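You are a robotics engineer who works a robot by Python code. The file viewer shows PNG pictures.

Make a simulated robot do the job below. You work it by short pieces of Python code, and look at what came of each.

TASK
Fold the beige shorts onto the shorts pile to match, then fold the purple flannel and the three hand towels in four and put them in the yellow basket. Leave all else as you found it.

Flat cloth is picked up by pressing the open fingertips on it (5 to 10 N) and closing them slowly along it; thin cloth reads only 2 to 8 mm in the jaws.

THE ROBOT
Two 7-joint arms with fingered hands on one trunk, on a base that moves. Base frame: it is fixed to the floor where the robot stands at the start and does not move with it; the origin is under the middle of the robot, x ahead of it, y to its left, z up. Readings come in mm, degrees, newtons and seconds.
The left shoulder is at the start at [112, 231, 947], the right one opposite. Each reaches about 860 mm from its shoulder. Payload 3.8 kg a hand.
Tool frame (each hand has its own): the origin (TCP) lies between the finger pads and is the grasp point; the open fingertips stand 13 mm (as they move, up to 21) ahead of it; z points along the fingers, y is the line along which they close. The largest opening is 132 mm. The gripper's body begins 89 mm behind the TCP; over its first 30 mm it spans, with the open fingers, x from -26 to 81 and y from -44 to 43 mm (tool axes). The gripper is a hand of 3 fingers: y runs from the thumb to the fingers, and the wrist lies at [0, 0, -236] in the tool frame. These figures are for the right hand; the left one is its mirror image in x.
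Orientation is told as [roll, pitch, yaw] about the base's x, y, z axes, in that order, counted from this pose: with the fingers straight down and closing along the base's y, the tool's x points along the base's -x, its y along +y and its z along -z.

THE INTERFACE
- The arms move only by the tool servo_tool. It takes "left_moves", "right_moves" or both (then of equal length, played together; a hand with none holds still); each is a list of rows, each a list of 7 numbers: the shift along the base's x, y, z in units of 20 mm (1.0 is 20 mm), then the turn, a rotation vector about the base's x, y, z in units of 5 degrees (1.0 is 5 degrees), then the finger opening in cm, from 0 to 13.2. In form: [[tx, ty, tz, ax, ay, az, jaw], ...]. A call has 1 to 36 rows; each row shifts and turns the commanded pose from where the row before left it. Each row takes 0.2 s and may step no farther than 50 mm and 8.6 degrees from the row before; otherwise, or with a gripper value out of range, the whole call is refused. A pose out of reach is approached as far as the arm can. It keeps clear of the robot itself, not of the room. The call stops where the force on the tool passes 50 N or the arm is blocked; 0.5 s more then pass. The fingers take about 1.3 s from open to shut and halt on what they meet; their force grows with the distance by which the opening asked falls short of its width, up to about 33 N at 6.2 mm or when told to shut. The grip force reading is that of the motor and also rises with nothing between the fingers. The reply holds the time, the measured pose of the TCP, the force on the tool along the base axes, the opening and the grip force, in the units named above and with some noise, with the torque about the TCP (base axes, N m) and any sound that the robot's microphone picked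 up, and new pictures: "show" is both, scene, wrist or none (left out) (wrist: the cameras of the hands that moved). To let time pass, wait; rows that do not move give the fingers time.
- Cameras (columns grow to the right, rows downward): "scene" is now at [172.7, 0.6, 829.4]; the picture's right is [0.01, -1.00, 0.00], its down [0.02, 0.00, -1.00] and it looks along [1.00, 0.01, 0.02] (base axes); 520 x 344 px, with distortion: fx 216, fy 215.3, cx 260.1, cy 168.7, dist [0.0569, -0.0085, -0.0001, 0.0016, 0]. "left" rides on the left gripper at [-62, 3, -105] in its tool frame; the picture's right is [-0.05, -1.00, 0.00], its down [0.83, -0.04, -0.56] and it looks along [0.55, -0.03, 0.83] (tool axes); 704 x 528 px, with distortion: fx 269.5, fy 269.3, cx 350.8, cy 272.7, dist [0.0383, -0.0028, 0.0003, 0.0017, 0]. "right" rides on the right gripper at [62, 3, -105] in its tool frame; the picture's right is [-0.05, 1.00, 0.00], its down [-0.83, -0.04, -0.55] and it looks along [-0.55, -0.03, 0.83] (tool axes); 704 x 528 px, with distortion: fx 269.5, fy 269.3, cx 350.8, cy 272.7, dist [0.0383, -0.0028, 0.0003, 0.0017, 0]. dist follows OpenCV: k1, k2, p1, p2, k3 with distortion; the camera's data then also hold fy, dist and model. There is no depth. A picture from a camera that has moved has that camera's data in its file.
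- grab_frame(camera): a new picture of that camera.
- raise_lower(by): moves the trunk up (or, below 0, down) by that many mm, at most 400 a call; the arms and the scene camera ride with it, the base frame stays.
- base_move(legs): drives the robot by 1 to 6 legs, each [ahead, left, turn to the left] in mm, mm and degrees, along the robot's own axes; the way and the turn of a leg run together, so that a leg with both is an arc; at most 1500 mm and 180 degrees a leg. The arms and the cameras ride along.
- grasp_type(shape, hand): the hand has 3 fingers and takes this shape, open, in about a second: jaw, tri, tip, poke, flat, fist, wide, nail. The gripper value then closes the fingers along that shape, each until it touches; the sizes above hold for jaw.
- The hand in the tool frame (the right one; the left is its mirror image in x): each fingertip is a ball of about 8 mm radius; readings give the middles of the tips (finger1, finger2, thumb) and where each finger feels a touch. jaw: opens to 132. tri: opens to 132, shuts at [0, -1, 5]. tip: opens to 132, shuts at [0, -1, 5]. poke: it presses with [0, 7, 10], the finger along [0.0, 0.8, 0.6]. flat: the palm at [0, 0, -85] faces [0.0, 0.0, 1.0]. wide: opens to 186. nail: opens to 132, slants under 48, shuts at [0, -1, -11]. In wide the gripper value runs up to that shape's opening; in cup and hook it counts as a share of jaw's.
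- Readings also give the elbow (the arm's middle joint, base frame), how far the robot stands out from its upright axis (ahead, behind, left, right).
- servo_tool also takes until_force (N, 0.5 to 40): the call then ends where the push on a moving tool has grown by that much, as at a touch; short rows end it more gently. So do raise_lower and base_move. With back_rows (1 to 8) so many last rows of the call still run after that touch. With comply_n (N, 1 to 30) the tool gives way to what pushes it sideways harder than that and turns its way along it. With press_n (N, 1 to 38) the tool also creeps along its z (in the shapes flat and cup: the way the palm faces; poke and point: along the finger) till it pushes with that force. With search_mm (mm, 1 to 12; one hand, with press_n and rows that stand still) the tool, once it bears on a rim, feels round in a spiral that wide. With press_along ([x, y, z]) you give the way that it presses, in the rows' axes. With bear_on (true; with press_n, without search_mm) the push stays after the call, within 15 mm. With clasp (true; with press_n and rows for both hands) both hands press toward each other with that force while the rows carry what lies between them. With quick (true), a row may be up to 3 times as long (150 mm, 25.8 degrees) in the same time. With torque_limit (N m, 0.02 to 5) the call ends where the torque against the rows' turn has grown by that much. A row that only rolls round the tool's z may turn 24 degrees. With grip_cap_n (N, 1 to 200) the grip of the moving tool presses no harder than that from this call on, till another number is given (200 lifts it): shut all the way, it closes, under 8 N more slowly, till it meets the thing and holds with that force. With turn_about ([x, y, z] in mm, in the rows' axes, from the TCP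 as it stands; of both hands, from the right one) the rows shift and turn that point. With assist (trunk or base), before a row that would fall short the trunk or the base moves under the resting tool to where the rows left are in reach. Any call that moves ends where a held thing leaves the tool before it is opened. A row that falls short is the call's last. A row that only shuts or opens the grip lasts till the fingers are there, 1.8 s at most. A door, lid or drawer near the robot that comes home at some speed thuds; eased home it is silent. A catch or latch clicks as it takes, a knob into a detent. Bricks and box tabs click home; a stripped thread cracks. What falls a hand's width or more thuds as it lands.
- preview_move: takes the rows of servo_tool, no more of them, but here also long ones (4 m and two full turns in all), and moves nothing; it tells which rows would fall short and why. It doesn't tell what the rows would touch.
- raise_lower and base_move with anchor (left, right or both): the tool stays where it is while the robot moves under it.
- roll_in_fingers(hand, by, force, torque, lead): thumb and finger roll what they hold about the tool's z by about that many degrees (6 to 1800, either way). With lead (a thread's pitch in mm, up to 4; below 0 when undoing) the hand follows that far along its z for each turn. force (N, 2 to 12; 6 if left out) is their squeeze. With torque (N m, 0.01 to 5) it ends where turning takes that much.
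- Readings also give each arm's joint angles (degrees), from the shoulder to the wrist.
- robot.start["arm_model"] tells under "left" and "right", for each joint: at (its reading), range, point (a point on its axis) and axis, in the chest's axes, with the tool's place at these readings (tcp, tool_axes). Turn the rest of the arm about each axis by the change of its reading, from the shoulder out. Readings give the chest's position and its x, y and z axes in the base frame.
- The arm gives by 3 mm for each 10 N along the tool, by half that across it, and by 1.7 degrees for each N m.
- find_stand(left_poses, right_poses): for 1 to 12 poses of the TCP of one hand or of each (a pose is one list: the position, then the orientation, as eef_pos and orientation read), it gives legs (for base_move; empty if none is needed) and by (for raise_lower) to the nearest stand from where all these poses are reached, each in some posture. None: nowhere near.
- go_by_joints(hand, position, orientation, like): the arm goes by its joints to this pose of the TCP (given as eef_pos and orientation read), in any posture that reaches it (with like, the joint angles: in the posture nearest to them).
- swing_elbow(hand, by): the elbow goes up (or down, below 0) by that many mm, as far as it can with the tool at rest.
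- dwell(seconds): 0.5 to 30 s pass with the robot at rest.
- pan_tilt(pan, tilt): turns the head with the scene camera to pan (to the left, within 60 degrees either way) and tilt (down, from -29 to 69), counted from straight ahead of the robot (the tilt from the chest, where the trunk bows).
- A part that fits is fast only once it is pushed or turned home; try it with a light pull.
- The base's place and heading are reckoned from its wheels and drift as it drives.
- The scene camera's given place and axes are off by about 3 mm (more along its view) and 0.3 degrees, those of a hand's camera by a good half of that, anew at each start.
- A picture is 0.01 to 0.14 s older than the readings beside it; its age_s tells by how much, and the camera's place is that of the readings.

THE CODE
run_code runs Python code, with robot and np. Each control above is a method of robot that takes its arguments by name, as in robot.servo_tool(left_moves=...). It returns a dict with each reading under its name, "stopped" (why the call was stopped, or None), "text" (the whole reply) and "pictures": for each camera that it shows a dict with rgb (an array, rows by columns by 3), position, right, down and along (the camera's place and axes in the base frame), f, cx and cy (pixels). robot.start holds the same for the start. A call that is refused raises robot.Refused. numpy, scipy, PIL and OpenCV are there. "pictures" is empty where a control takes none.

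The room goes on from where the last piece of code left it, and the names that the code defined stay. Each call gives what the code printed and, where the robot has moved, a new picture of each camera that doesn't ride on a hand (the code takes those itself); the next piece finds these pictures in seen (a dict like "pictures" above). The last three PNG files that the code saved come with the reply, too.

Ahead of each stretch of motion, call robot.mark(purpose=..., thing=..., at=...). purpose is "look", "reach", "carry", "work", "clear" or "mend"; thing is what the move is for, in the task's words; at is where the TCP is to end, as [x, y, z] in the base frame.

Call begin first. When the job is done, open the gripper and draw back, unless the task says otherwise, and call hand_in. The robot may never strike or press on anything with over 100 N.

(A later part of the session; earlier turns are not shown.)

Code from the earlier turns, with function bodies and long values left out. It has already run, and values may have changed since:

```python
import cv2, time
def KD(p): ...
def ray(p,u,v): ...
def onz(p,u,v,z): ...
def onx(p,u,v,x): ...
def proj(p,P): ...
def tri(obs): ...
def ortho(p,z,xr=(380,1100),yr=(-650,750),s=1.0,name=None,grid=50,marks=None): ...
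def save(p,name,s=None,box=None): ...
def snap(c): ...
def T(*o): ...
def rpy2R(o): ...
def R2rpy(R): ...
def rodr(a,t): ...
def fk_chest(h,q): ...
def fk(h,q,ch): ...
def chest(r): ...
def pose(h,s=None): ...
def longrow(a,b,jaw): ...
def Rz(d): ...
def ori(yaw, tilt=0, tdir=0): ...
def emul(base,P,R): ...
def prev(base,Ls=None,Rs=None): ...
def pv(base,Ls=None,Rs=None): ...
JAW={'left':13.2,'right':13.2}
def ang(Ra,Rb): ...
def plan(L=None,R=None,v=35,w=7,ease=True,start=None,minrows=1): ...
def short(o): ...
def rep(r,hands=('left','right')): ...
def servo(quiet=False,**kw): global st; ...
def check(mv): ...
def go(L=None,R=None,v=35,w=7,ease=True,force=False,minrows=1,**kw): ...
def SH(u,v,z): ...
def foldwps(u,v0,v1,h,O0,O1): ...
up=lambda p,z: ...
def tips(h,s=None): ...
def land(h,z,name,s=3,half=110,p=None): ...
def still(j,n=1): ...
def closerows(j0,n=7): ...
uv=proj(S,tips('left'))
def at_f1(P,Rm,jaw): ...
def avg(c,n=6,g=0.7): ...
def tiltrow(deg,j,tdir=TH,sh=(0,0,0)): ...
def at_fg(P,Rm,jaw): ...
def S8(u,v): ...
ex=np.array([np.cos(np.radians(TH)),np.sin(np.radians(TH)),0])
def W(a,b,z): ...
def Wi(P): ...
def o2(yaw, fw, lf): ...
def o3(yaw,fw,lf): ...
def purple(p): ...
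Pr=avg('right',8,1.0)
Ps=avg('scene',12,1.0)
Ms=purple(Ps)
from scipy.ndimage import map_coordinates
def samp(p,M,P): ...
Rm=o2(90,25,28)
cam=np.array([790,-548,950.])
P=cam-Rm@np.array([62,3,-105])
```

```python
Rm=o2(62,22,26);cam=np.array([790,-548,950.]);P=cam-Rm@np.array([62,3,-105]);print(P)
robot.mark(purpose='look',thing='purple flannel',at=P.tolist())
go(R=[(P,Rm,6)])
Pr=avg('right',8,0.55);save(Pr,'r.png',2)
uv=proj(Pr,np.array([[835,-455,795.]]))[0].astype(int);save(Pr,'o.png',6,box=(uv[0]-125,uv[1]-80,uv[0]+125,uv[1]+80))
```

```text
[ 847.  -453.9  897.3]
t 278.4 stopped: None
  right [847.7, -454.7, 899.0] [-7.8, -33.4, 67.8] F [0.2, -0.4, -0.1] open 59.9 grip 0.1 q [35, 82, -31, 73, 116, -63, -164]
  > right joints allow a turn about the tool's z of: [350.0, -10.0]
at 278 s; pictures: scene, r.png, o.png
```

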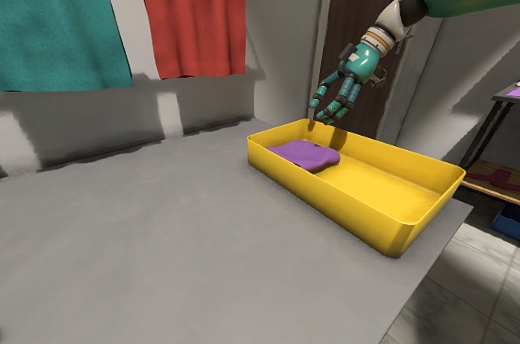

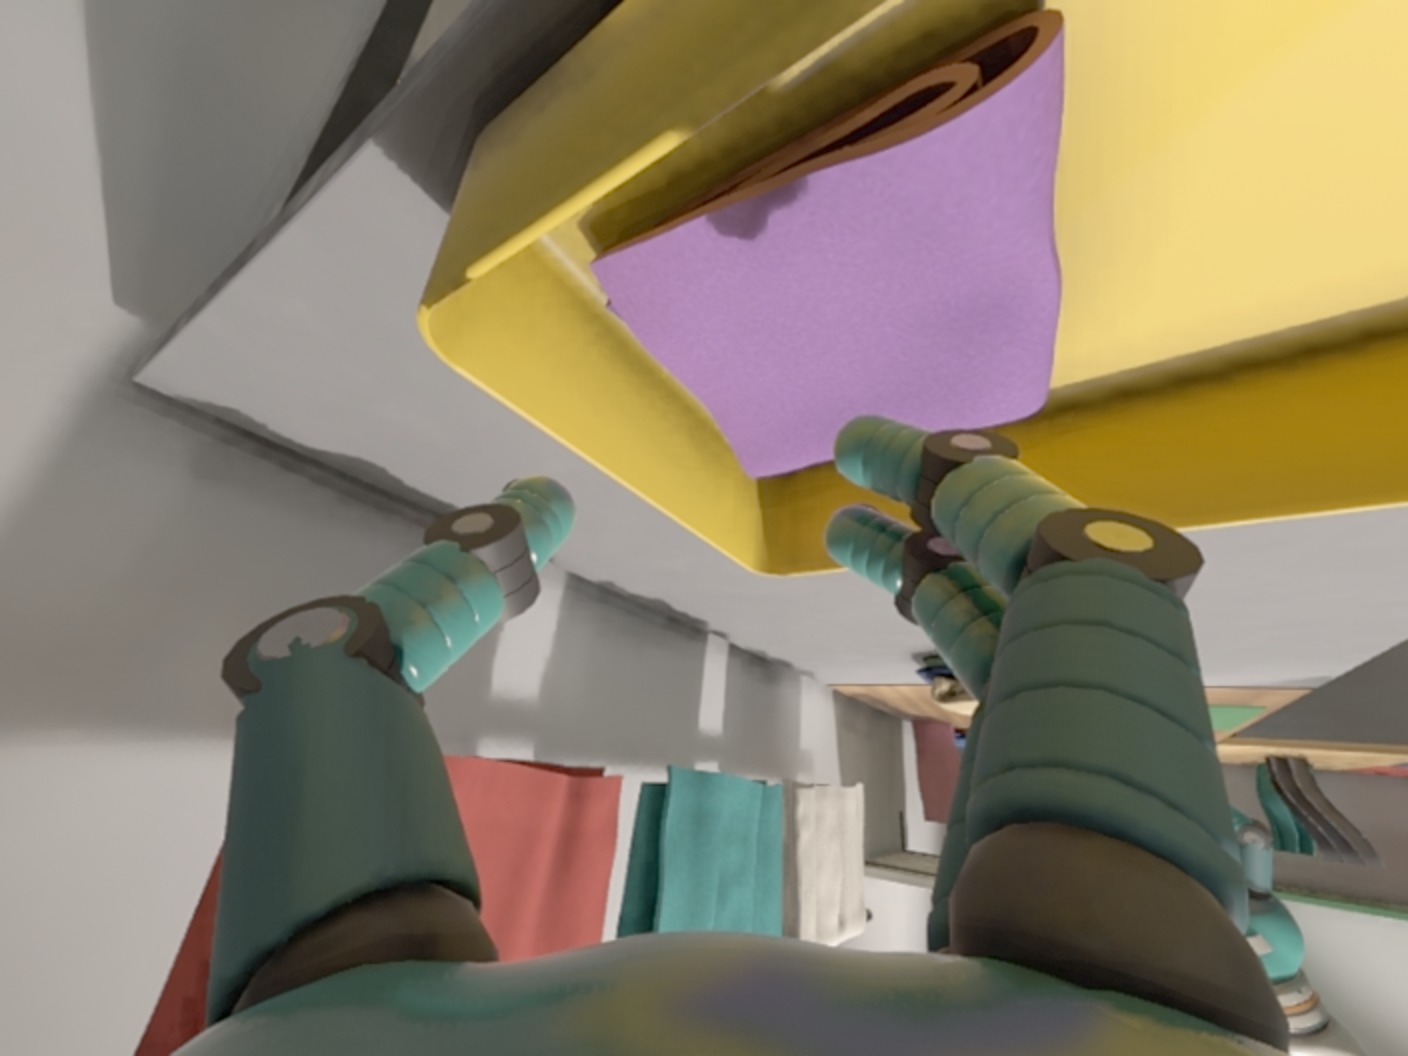

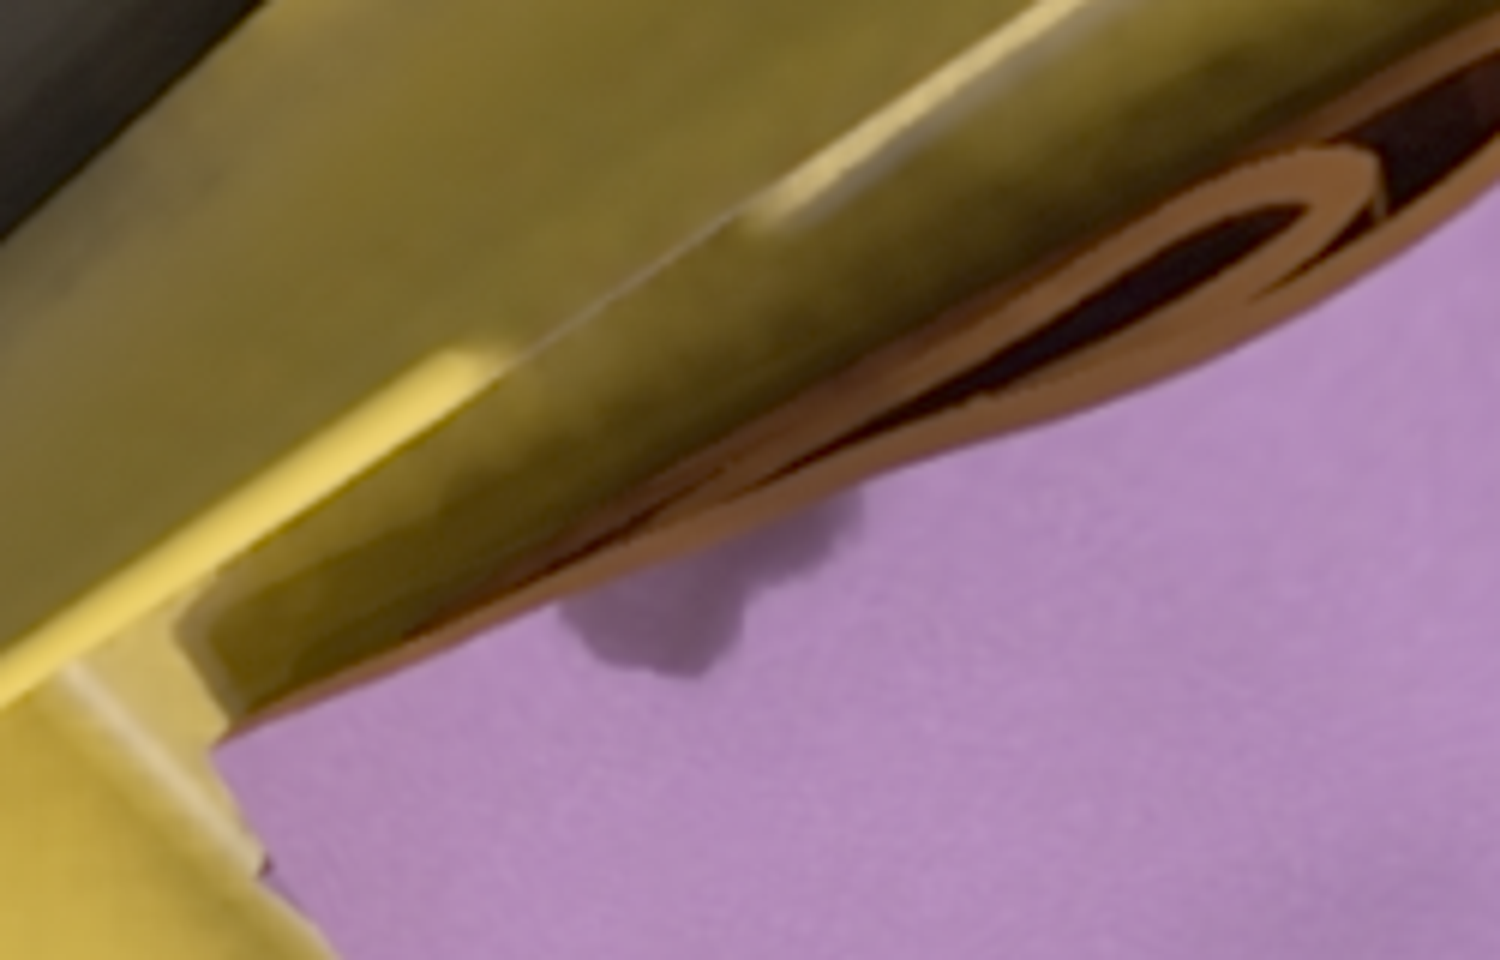

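```python
for lean in (25,30,35,42):
    RL=o2(-90,lean,0);RR=o2(90,lean,0);PL=W(1076,27,1142);PR=W(1076,-153,1142)
    L=[(W(850,70,1090),o2(-80,30,-8),4.5),(PL-70*RL[:,2],RL,5),(PL,RL,5),(PL+[0,0,40],RL,5)]
    R=[(W(880,-330,1070),o2(75,32,12),5.5),(PR-70*RR[:,2],RR,5),(PR,RR,5),(PR+[0,0,40],RR,5)]
    print(lean,check(plan(L=L,R=R))[:500])
```

```text
25 left hand would fall short: row 16, 17, 18, 20, 21 (row 16: the arm is stretched; short by 24.0 mm and 2.0 degrees; no clear posture reaches the last pose from here; it does with the base 200.0 mm ahead and 0.0 to the left; with assist the robot looks for a place from which the rows are in reach) | right hand would fall short: row 16, 17, 18, 20, 21 (row 16: the arm is stretched; short by 6.0 mm and 0.0 degrees; no clear posture reaches the last pose from here; it does with the base 100.0 mm ahe
30 left hand would fall short: row 17, 18, 20, 21 (row 17: the arm is stretched; short by 20.0 mm and 1.0 degrees; no clear posture reaches the last pose from here; it does with the base 100.0 mm ahead and 0.0 to the left; it does with the tool turned by [2.0, -30.0, 0.0] degrees about the base axes; with assist the robot looks for a place from which the rows are in reach) | right hand would fall short: row 18, 20, 21 (row 18: the arm is stretched; short by 40.0 mm and 0.0 degrees; no clear posture
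35 left hand would fall short: row 18, 19, 20, 21 (row 18: the arm is stretched; short by 31.0 mm and 0.0 degrees; no clear posture reaches the last pose from here; it does with the base 100.0 mm ahead and 0.0 to the left; it does with the tool turned by [2.0, -30.0, 0.0] degrees about the base axes; with assist the robot looks for a place from which the rows are in reach) | right hand would fall short: row 21 (row 21: the arm is stretched; short by 8.0 mm and 0.0 degrees; the last pose is in reach
42 every row is in reach
at 278 s; pictures: scene
```

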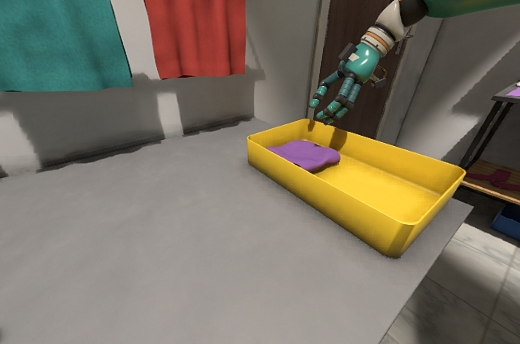

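```python
robot.mark(purpose='look',thing='hand towels',at=pose('right')[0].tolist())
st=robot.pan_tilt(pan=0,tilt=12)
Ps=avg('scene',10,0.8);Pr=avg('right',6,0.7)
save(Ps,'s.png',4,box=(50,70,450,200));save(Pr,'r.png',6,box=(200,360,460,480))
Pl=avg('left',4);save(Pl,'l.png',1.5)
```

```text
at 280 s; pictures: scene, s.png, r.png, l.png
```

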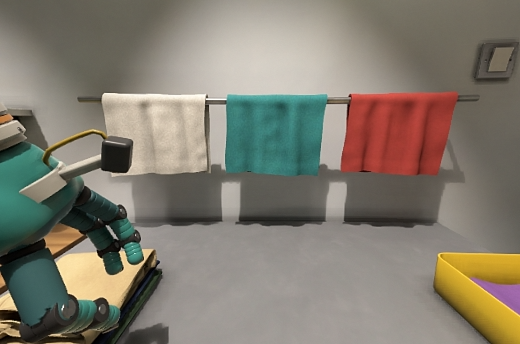

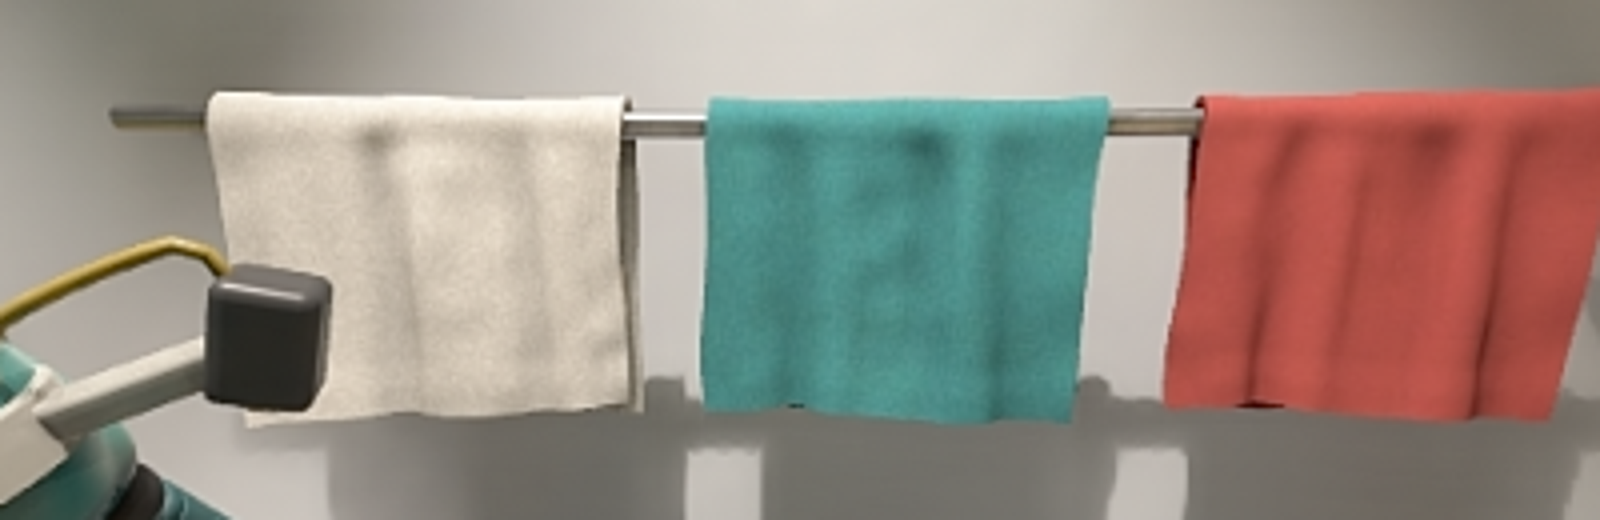

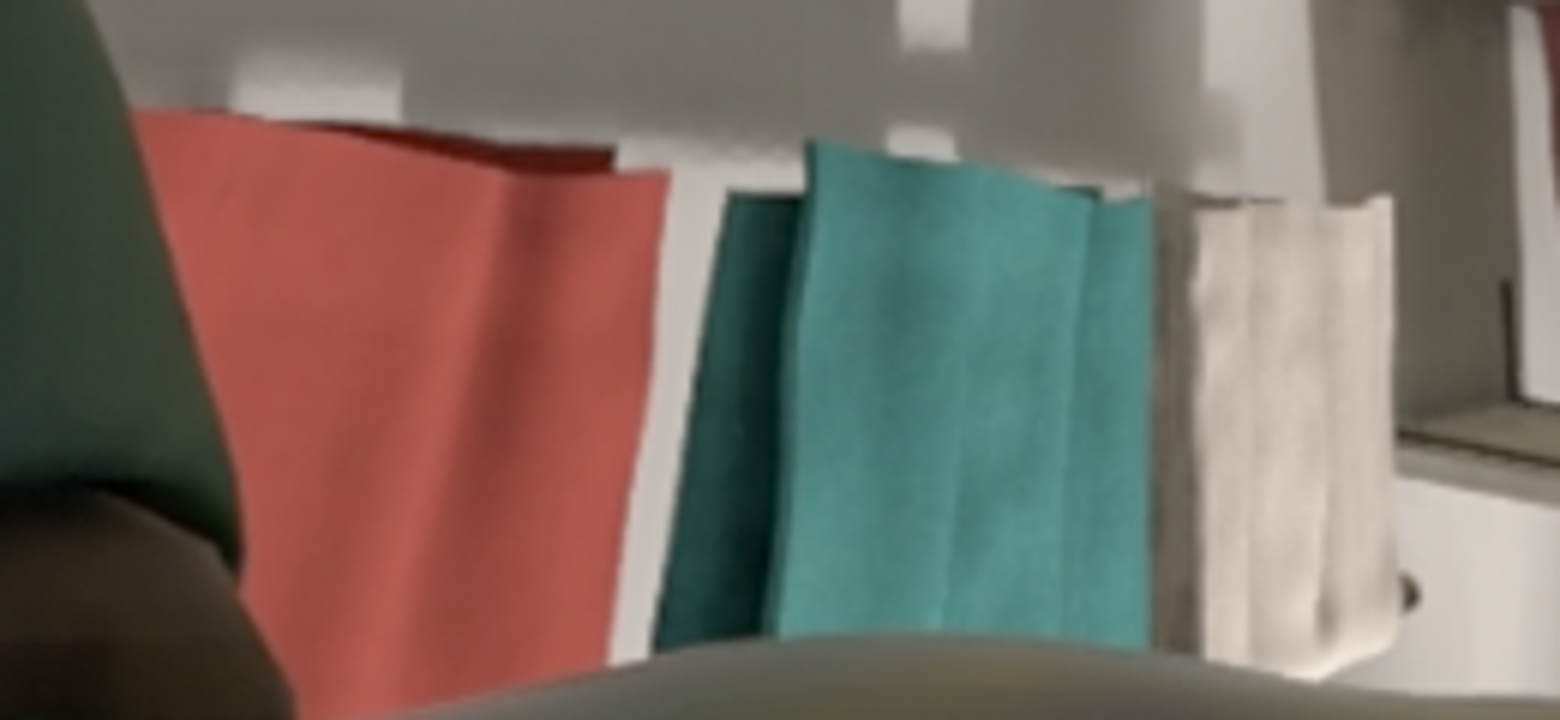

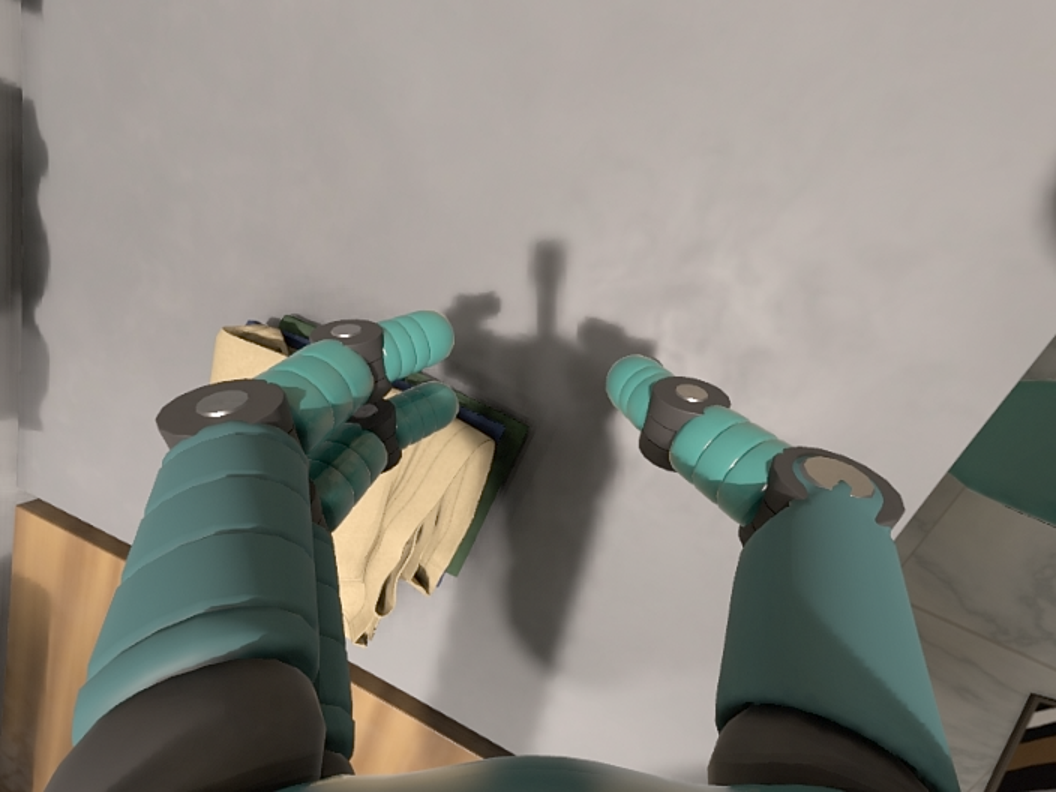

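```python
def S4(u,v): return (Ps,50+u/4,70+v/4,1)
def R6(u,v): return (Pr,200+u/6,360+v/6,1)
print('teal FR',Wi(T(S4(1072,422),R6(810,141))),'teal FL',Wi(T(S4(703,410),R6(1150,200))),'red FL',Wi(T(S4(1165,405),R6(668,170))))
for lean in (26,30):
    RL=o2(-90,lean,-5);RR=o2(90,lean,5);PL=W(1076,27,1135);PR=W(1076,-153,1135)
    print(lean,pv((370,0,3.9),[(W(900,70,1120),o2(-80,30,-8),4.5),(PL-70*RL[:,2],RL,5),(PL,RL,5),(PL+[-10,0,50],RL,5)],[(W(900,-330,1090),o2(75,32,12),5.5),(PR-70*RR[:,2],RR,5),(PR,RR,5),(PR+[-10,0,50],RR,5)])[:700])
```

```text
[1070.  -101.6  953.4] [0.4 0.6]
[1053.9  136.5  962.5] [0. 0.]
[1077.  -160.8  963.9] [0.5 0.8]
teal FR [1061.2 -170.4  953.4] teal FL [1060.5   68.2  962.5] red FL [1064.4 -230.   963.9]
Traceback (most recent call last):
  File "code99", line 6, in <module>
    print(lean,pv((370,0,3.9),[(W(900,70,1120),o2(-80,30,-8),4.5),(PL-70*RL[:,2],RL,5),(PL,RL,5),(PL+[-10,0,50],RL,5)],[(W(900,-330,1090),o2(75,32,12),5.5),(PR-70*RR[:,2],RR,5),(PR,RR,5),(PR+[-10,0,50],RR,5)])[:700])
               ~~^^^^^^^^^^^^^^^^^^^^^^^^^^^^^^^^^^^^^^^^^^^^^^^^^^^^^^^^^^^^^^^^^^^^^^^^^^^^^^^^^^^^^^^^^^^^^^^^^^^^^^^^^^^^^^^^^^^^^^^^^^^^^^^^^^^^^^^^^^^^^^^^^^^^^^^^^^^^^^^^^^^^^^^^^^^^^^^^^^^^^^^^^^^^^^^^
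  File "code8", line 3, in pv
    o=prev(base,Ls,Rs);return ' | '.join(l for l in o['text'].split('\n') if 'fingertips at' not in l)
  File "code7", line 23, in prev
    for P,R in W:
        ^^^
ValueError: too many values to unpack (expected 2)
at 280 s; pictures: none, as the robot has not moved
```

```python
for lean in (26,30,34):
    RL=o2(-90,lean,-5);RR=o2(90,lean,5);PL=W(1076,37,1135);PR=W(1076,-143,1135)
    print(lean,pv((370,0,3.9),[(W(900,70,1120),o2(-80,30,-8)),(PL-70*RL[:,2],RL),(PL,RL),(PL+[-10,0,50],RL)],[(W(900,-330,1090),o2(75,32,12)),(PR-70*RR[:,2],RR),(PR,RR),(PR+[-10,0,50],RR)])[:700])
```

```text
26 every row is in reach
30 every row is in reach
34 every row is in reach
at 280 s; pictures: scene
```

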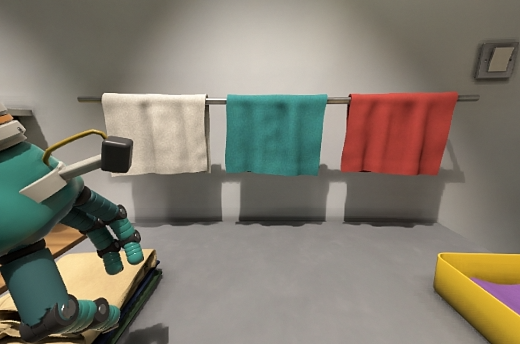

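```python
RL=o2(-90,24,-5);RR=o2(90,26,5);PL=W(1076,36,1140);PR=W(1076,-142,1140)
robot.mark(purpose='reach',thing='teal hand towel',at=(PL-55*RL[:,2]).tolist())
st=robot.base_move(legs=[[52,0,0]]);rep(st,['left','right']);print(st['robot x, y, heading'] if 'robot x, y, heading' in st else '')
L=[(W(860,80,1080),o2(-80,26,-10),4.8),(W(990,42,1195),RL,5),(PL-55*RL[:,2],RL,5)]
R=[(W(920,-380,1070),o2(70,32,14),5.5),(W(1000,-200,1195),o2(86,28,6),5),(PR-55*RR[:,2],RR,5)]
go(L=L,R=R)
Ps=avg('scene',6,0.8);Pr=avg('right',4,0.7);Pl=avg('left',4,0.7)
save(Ps,'s.png',3);save(Pr,'r.png',2);save(Pl,'l.png',2)
```

```text
t 281.4 stopped: None
  left [748.3, 174.7, 929.9] [14.4, -20.5, -72.5] F [-0.1, -0.4, -0.4] open 45.2 grip 0.0 q [88, 75, -87, 135, -113, 55, -76]
  right [897.0, -450.5, 900.1] [-7.8, -33.4, 67.8] F [-0.7, 0.0, 0.2] open 59.7 grip 0.0 q [35, 82, -31, 73, 116, -63, -164]
[362.4, 1.7, 3.8]
t 285.5 stopped: None
  left [1049.6, 107.1, 1190.6] [23.7, -4.8, -87.4] F [-0.1, -0.4, -0.1] open 50.0 grip 0.2 q [119, 21, -78, 20, -84, 84, -155]
  right [1059.8, -78.3, 1187.9] [-26.1, -4.8, 94.9] F [-0.3, 0.5, 0.3] open 50.1 grip 0.1 q [107, 34, -52, 45, 72, -90, -148]
  > left joints allow a turn about the tool's z of: [20.0, -320.0]
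  > right joints allow a turn about the tool's z of: [330.0, -20.0]
at 286 s; pictures: scene, s.png, r.png, l.png
```

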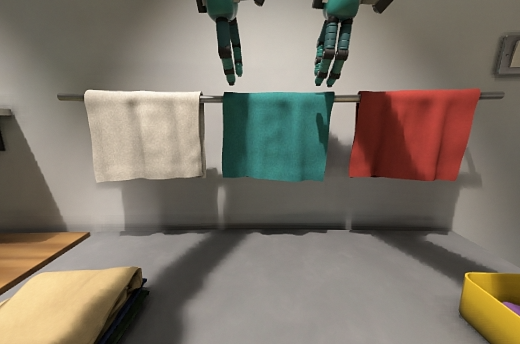

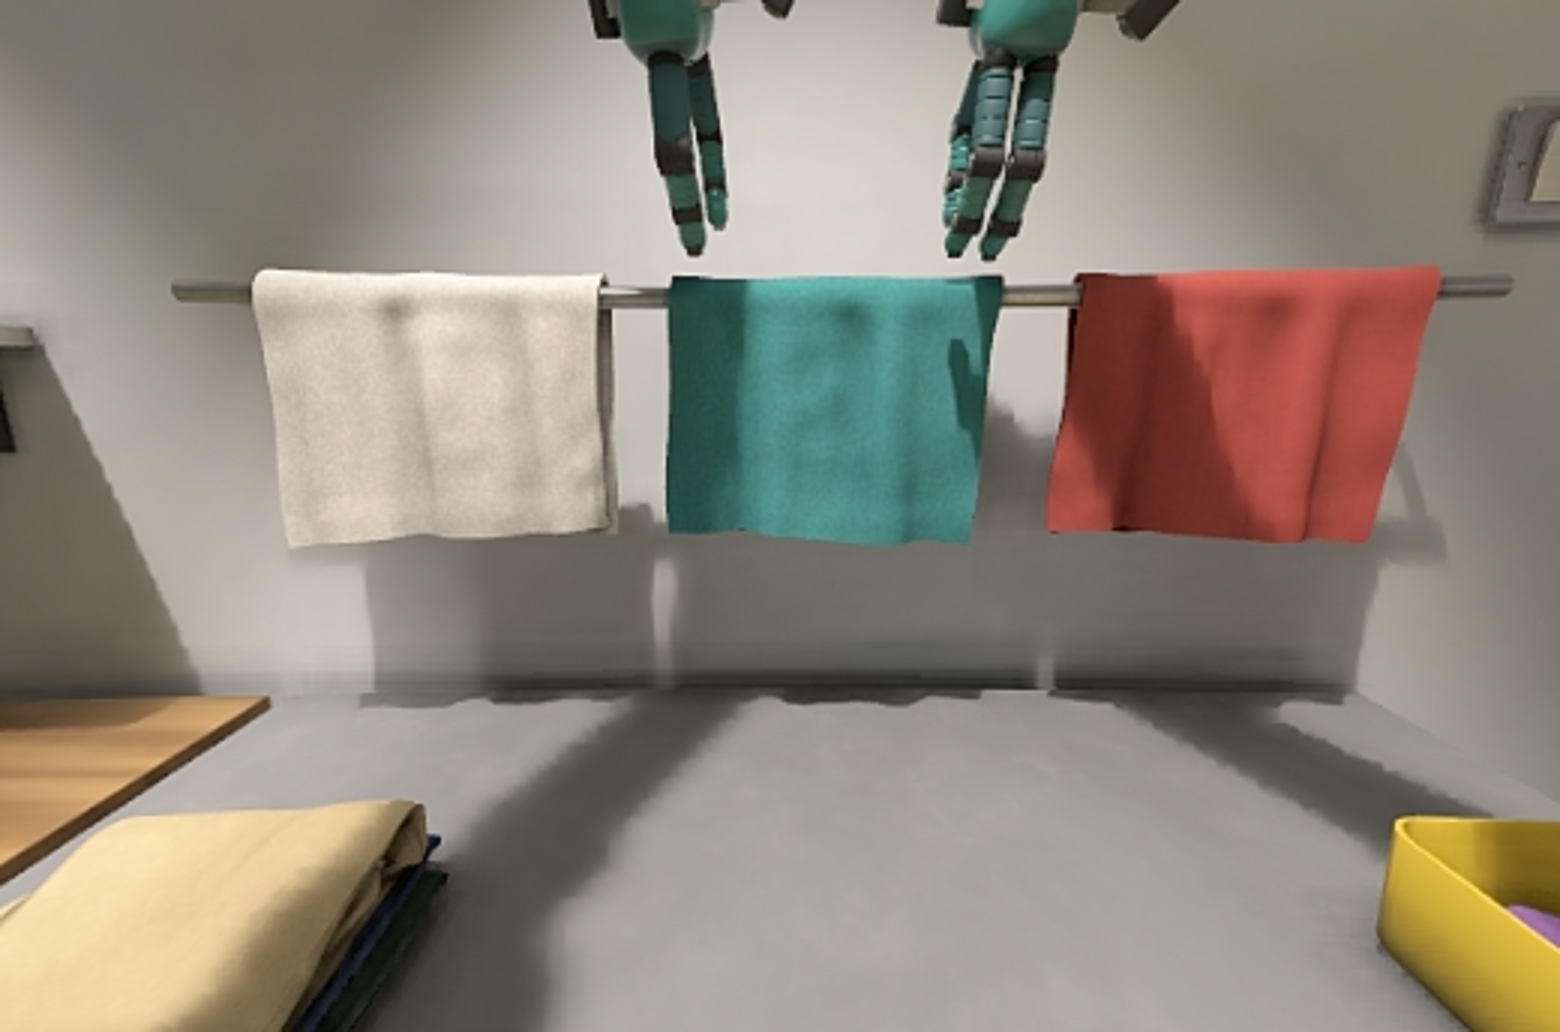

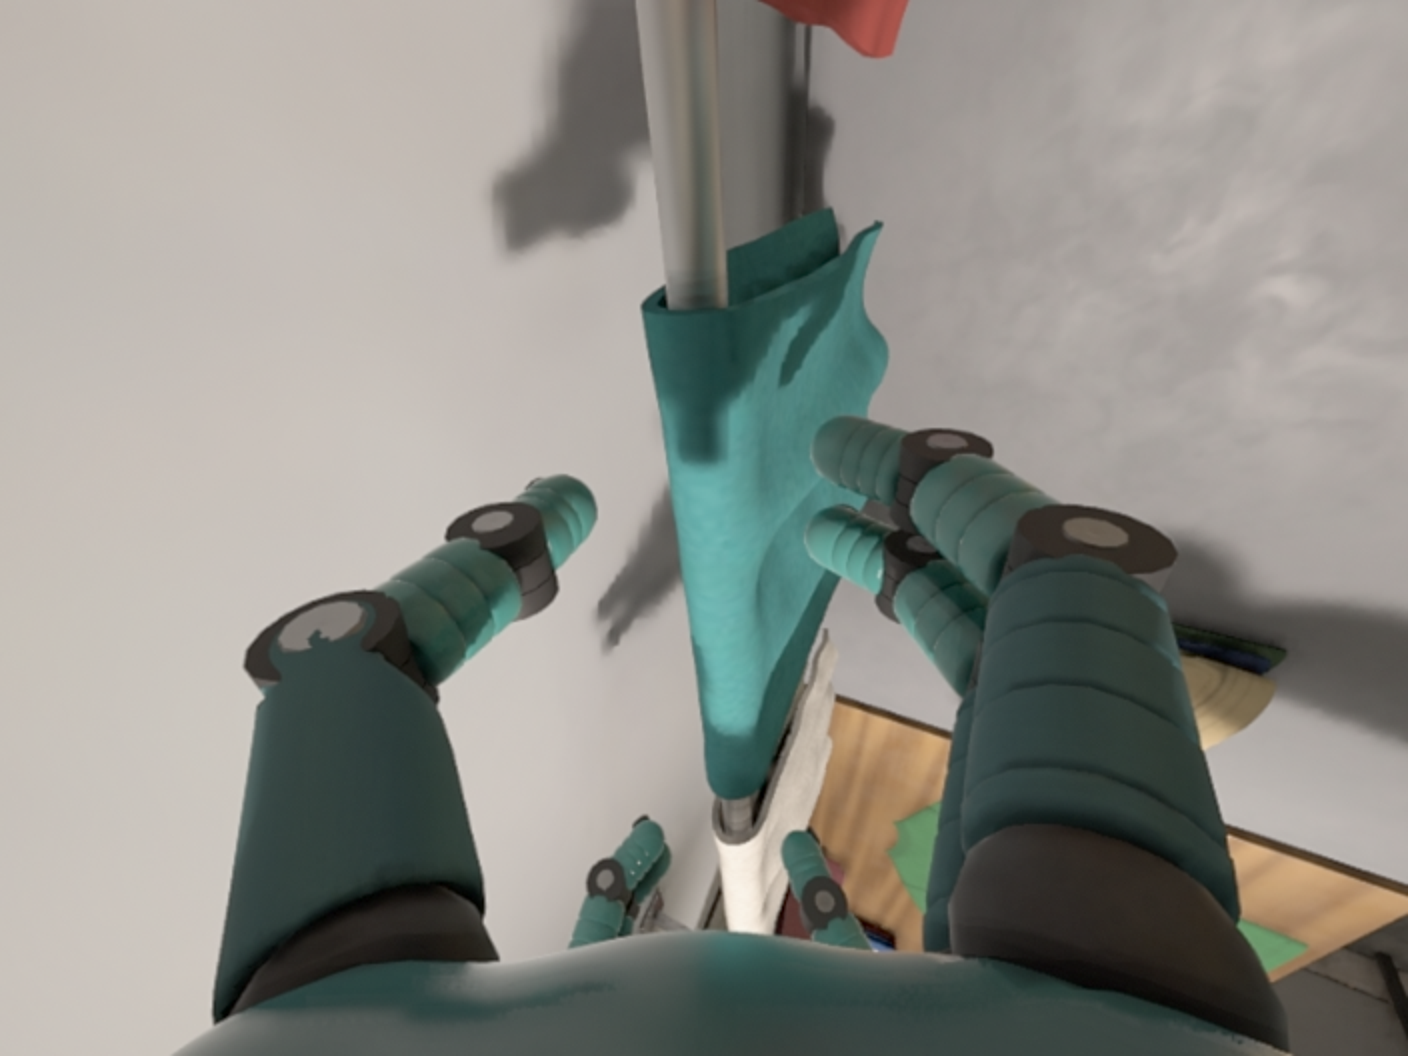

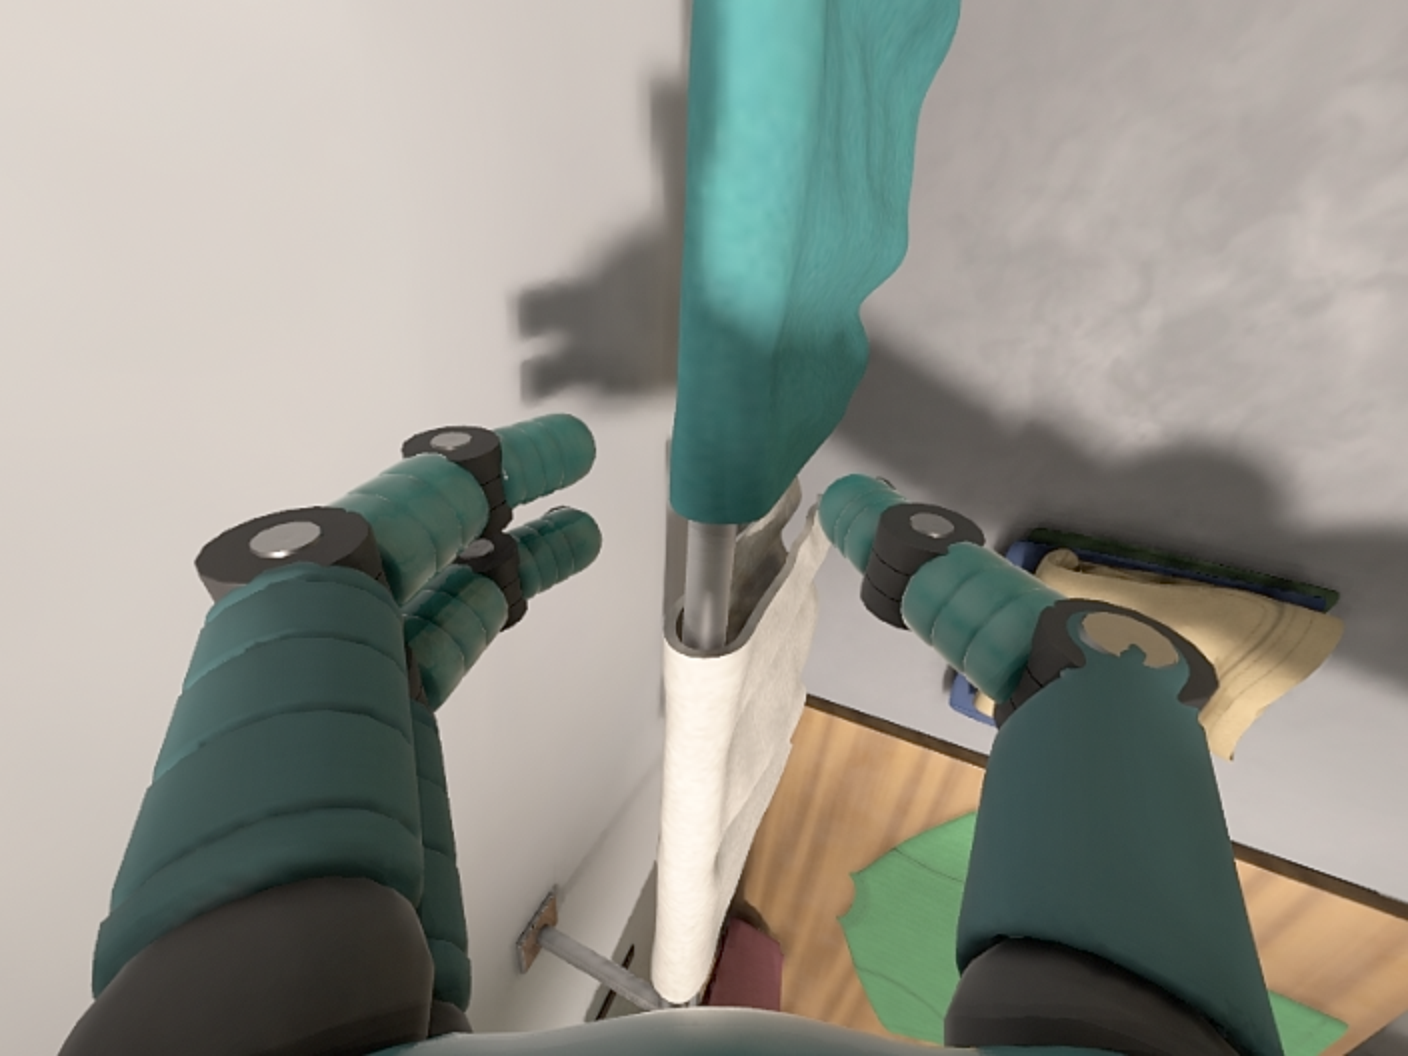

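```python
def rdir(p,u,v):
    P=onz(p,u,v,p['position'][2]-100) 
    return P
def rayv(p,u,v):
    K=np.array([[p['f'],0,p['cx']],[0,p.get('fy',p['f']),p['cy']],[0,0,1.]]);x=cv2.undistortPoints(np.array([[[u,v]]],float),K,np.array(p['dist'],float))[0,0]
    d=x[0]*np.array(p['right'])+x[1]*np.array(p['down'])+np.array(p['along']);return d/np.linalg.norm(d)
def onplane(p,u,v,ps,a,b):
    n=np.cross(rayv(ps,*a),rayv(ps,*b));o=np.array(p['position']);d=rayv(p,u,v)
    return o+d*np.dot(np.array(ps['position'])-o,n)/np.dot(d,n)
A,B_=(635/3,296/3),(1040/3,295/3)
print('rail R',[Wi(onplane(Pr,u/2,v/2,Ps,A,B_)) for u,v in [(677,10),(696,290),(737,815)]])
print('rail L',[Wi(onplane(Pl,u/2,v/2,Ps,A,B_)) for u,v in [(712,535),(706,630)]])
print('rail dia',np.linalg.norm(onplane(Pr,666/2,145,Ps,A,B_)-Pr['position'])*np.linalg.norm(rayv(Pr,665/2,145)-rayv(Pr,727/2,145)))
A2,B2_=(675/3,278/3),(1000/3,277/3)
print('top R edge',Wi(onplane(Pr,680/2,310/2,Ps,A2,B2_)),'top L edge',Wi(onplane(Pl,712/2,522/2,Ps,A2,B2_)),Wi(onplane(Pr,733/2,798/2,Ps,A2,B2_)))
print(Wi(pose('left')[0]),Wi(pose('right')[0]))
print('front R',Wi(T((Ps,970,543,3),(Pr,880,222,2))))
for a in (1080,1090,1100): 
    o=np.array(Pr['position']);d=rayv(Pr,832/2,208/2);print(a,Wi(o+d*(a-np.dot(o,ex))/np.dot(d,ex)))
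```

```text
rail R [array([1074.8, -231.2, 1141.3]), array([1074.8, -181.1, 1141.4]), array([1072.1,  103.5, 1141.6])]
rail L [array([1069.7,   69.4, 1141.3]), array([1068.9,  108.9, 1141.3])]
rail dia 16.30898087089921
top R edge [1072.9 -179.9 1154.1] top L edge [1065.6   58.3 1153.5] [1067.7   57.7 1153.8]
[1054.3   39.1 1190.6] [1052.5 -146.5 1187.9]
[1073.5  -99.3  954.1] [1.  2.7]
front R [1064.8 -168.3  954.1]
1080 [1080.  -178.   993.4]
1090 [1090.  -172.8  955.5]
1100 [1100.  -167.6  917.6]
at 286 s; pictures: none, as the robot has not moved
```

```python
def rowsto(h,wps,n=2):
    a=pose(h);j=JAW[h];rows=[]
    for P,Rm,jj in wps:
        b=(np.array(P,float),Rm if Rm is not None else a[1]);r=np.array(longrow(a,b,jj),float)
        for k in range(n):
            x=r/n;x[6]=(j+(jj-j)*(k+1)/n) if abs(jj-j)/n>=0.35 else jj;rows.append([float(v) for v in x])
        a=b;j=jj
    return rows
def railpinch(ra,b,lean,backfirst,rz=1141):
    s,c=np.sin(np.radians(lean)),np.cos(np.radians(lean));y=np.array([c,s]);z=np.array([s,-c]);r0=np.array([ra,rz])
    if backfirst:
        def tcp(phi,o,rad,dz=0): return r0+rad*np.array([np.sin(np.radians(phi)),np.cos(np.radians(phi))])+[0,dz]-(o*5+8)*y-5*z
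        q=[(tcp(90,5,27,-2),5),(tcp(90,4.6,18.8,-2),4.6),(tcp(70,3.6,18.5),3.6),(tcp(50,2.2,18.5),1.8)]
        e=q[-1][0];q+=[(e-10*z,0.5),(e-24*z,0)]
    else:
        e=r0-4.5*z;q=[(e,5),(e,3.6),(e,2.2),(e-2*z,1.4),(e-12*z,0.5),(e-28*z,0)]
    return [(W(p[0],b,p[1]),None,o) for p,o in q]
RL=o2(-90,24,-3);RR=o2(90,32,3)
wl=railpinch(1071,28,24,True);wr=railpinch(1074.5,-150,32,False)
print([Wi(w[0]) for w in wl],[Wi(w[0]) for w in wr])
robot.mark(purpose='reach',thing='teal hand towel',at=wl[0][0].tolist())
go(L=[(wl[0][0],RL,5)],R=[(wr[0][0],RR,5)],v=20,until_force=None) if False else go(L=[(wl[0][0],RL,5)],R=[(wr[0][0],RR,5)],v=20)
Pr=avg('right',2,0.7);Pl=avg('left',2,0.7)
save(Pr,'r.png',4,box=(200,130,500,380));save(Pl,'l.png',4,box=(200,130,500,380))
```

```text
[array([1065.8,   28. , 1130.1]), array([1059.4,   28. , 1131. ]), array([1062.6,   28. , 1141.3]), array([1065.8,   28. , 1149.7]), array([1061.7,   28. , 1158.9]), array([1056. ,   28. , 1171.7])] [array([1072.1, -150. , 1144.8]), array([1072.1, -150. , 1144.8]), array([1072.1, -150. , 1144.8]), array([1071.1, -150. , 1146.5]), array([1065.8, -150. , 1155. ]), array([1057.3, -150. , 1168.6])]
t 287.1 stopped: None
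  left [1063.1, 97.5, 1129.3] [24.2, -3.1, -86.7] F [-0.9, 0.2, 0.3] open 50.0 grip 0.0 q [114, 20, -80, 25, -87, 78, -150]
  right [1079.6, -80.5, 1143.5] [-32.1, -2.6, 94.5] F [-1.0, -0.4, -0.3] open 50.1 grip 0.0 q [100, 36, -54, 54, 66, -83, -143]
  > left joints allow a turn about the tool's z of: [20.0, -320.0]
  > right joints allow a turn about the tool's z of: [350.0, -30.0]
at 287 s; pictures: scene, r.png, l.png
```

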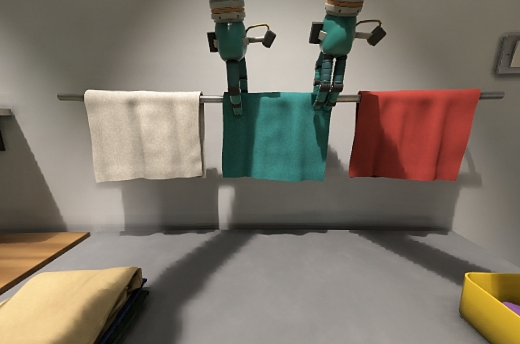

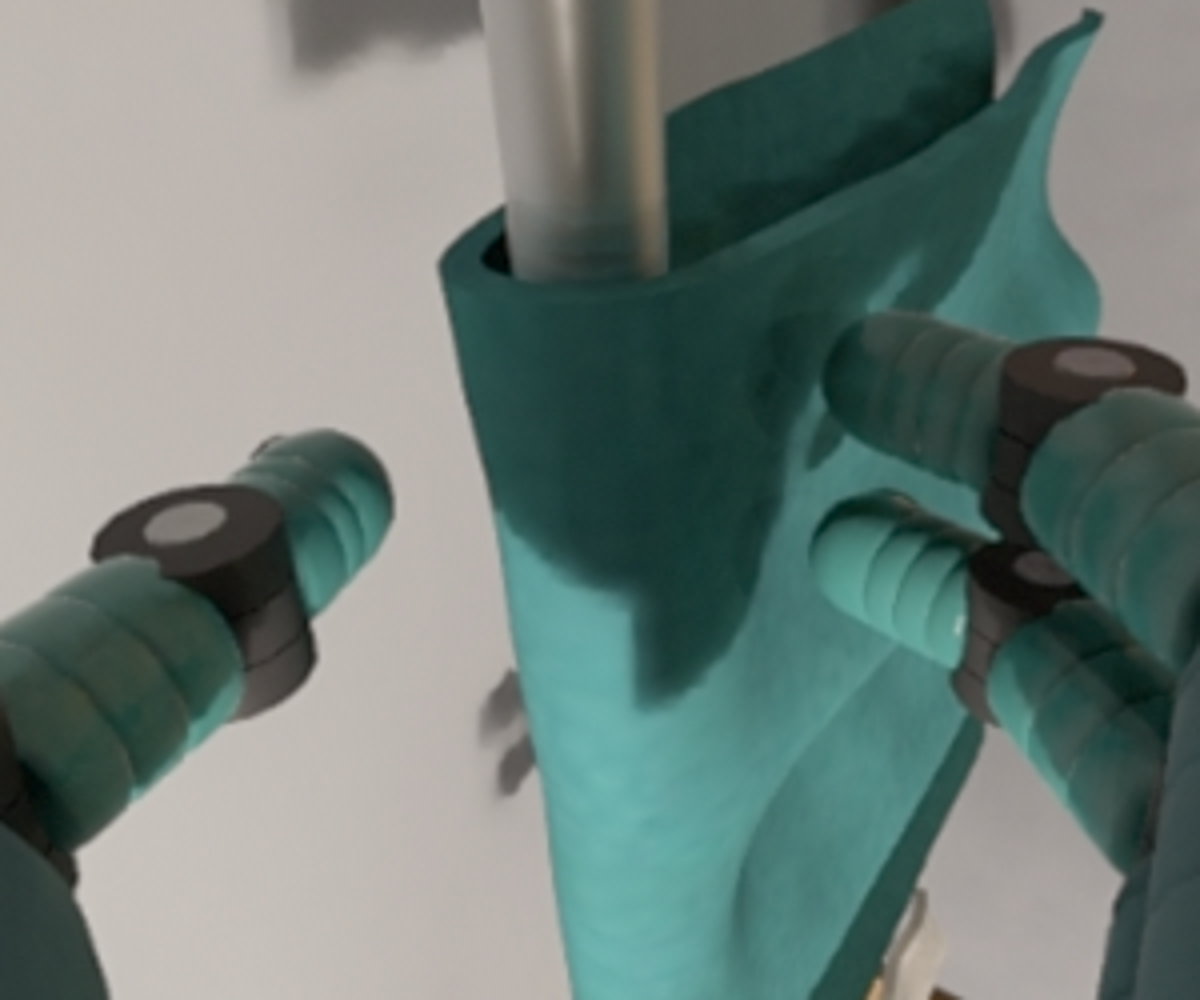

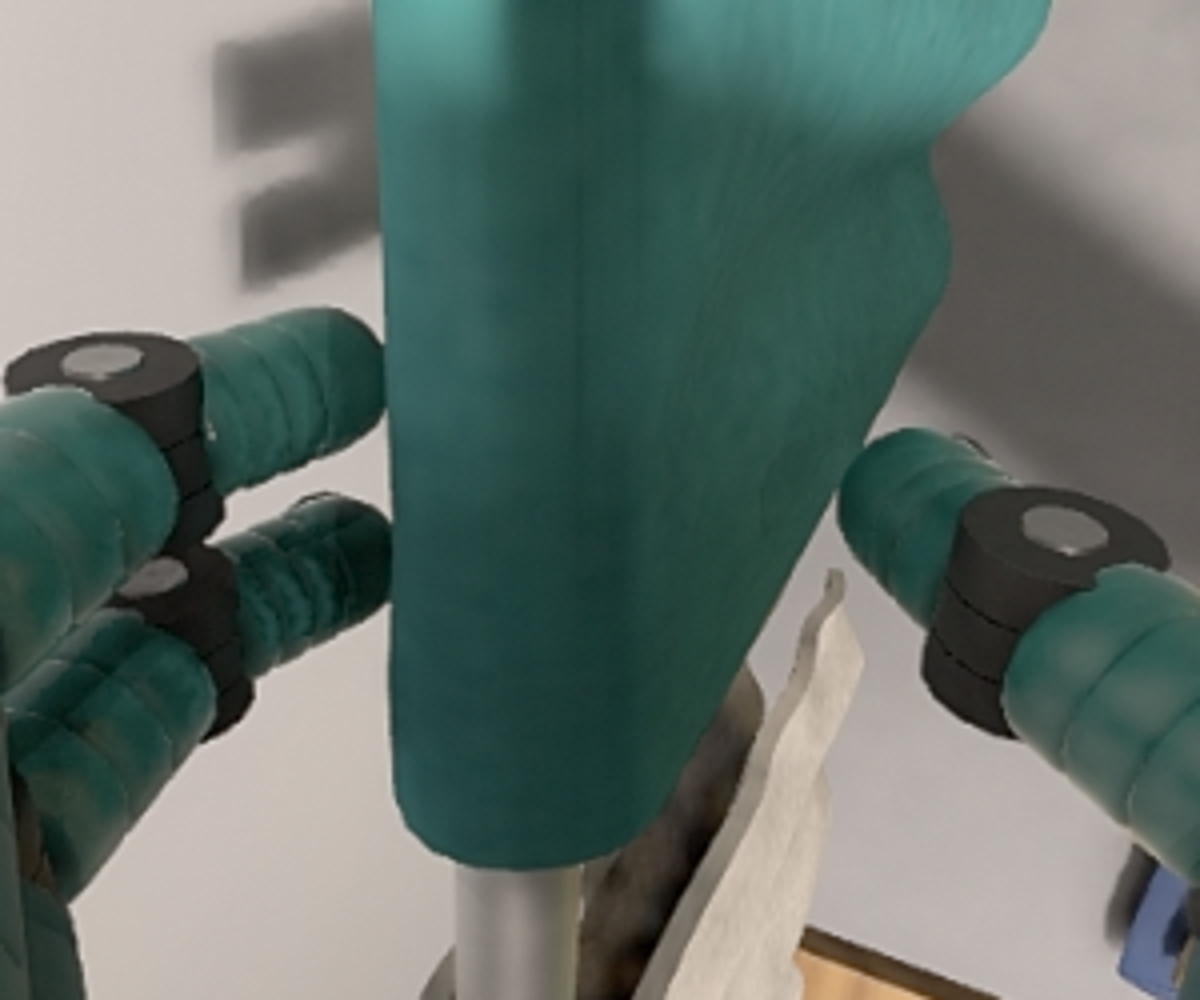

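```python
robot.mark(purpose='work',thing='teal hand towel',at=wl[-1][0].tolist())
servo(left_moves=rowsto('left',wl[1:])+still(0,1),right_moves=rowsto('right',wr[1:])+still(0,1),grip_cap_n=9)
Pr=avg('right',2,0.7);Pl=avg('left',2,0.7);Ps=avg('scene',4,0.8)
save(Pr,'r.png',4,box=(200,100,500,380));save(Pl,'l.png',4,box=(200,130,500,380));save(Ps,'s.png',7,box=(190,50,370,200));print(st['left_fingertips'],st['right_fingertips'])
```

```text
t 289.8 stopped: None
  left [1053.0, 95.6, 1170.9] [24.1, -3.1, -86.7] F [0.1, 0.3, -0.3] open 0.0 grip 8.6 q [118, 20, -79, 22, -86, 82, -152]
  right [1064.7, -82.4, 1168.9] [-32.1, -2.7, 94.5] F [-0.1, 0.1, 0.2] open 0.2 grip 8.5 q [103, 39, -55, 58, 69, -86, -141]
  > left joints allow a turn about the tool's z of: [20.0, -320.0]
  > right joints allow a turn about the tool's z of: [360.0, -30.0]
[[-12.0, 5.3, 5.5], [11.8, 4.7, 5.4], [0.1, -4.4, 4.0]] [[12.5, 6.1, 6.8], [-12.7, 7.5, 7.4], [-0.3, -13.2, 6.1]]
at 294 s; pictures: scene, r.png, l.png, s.png
```

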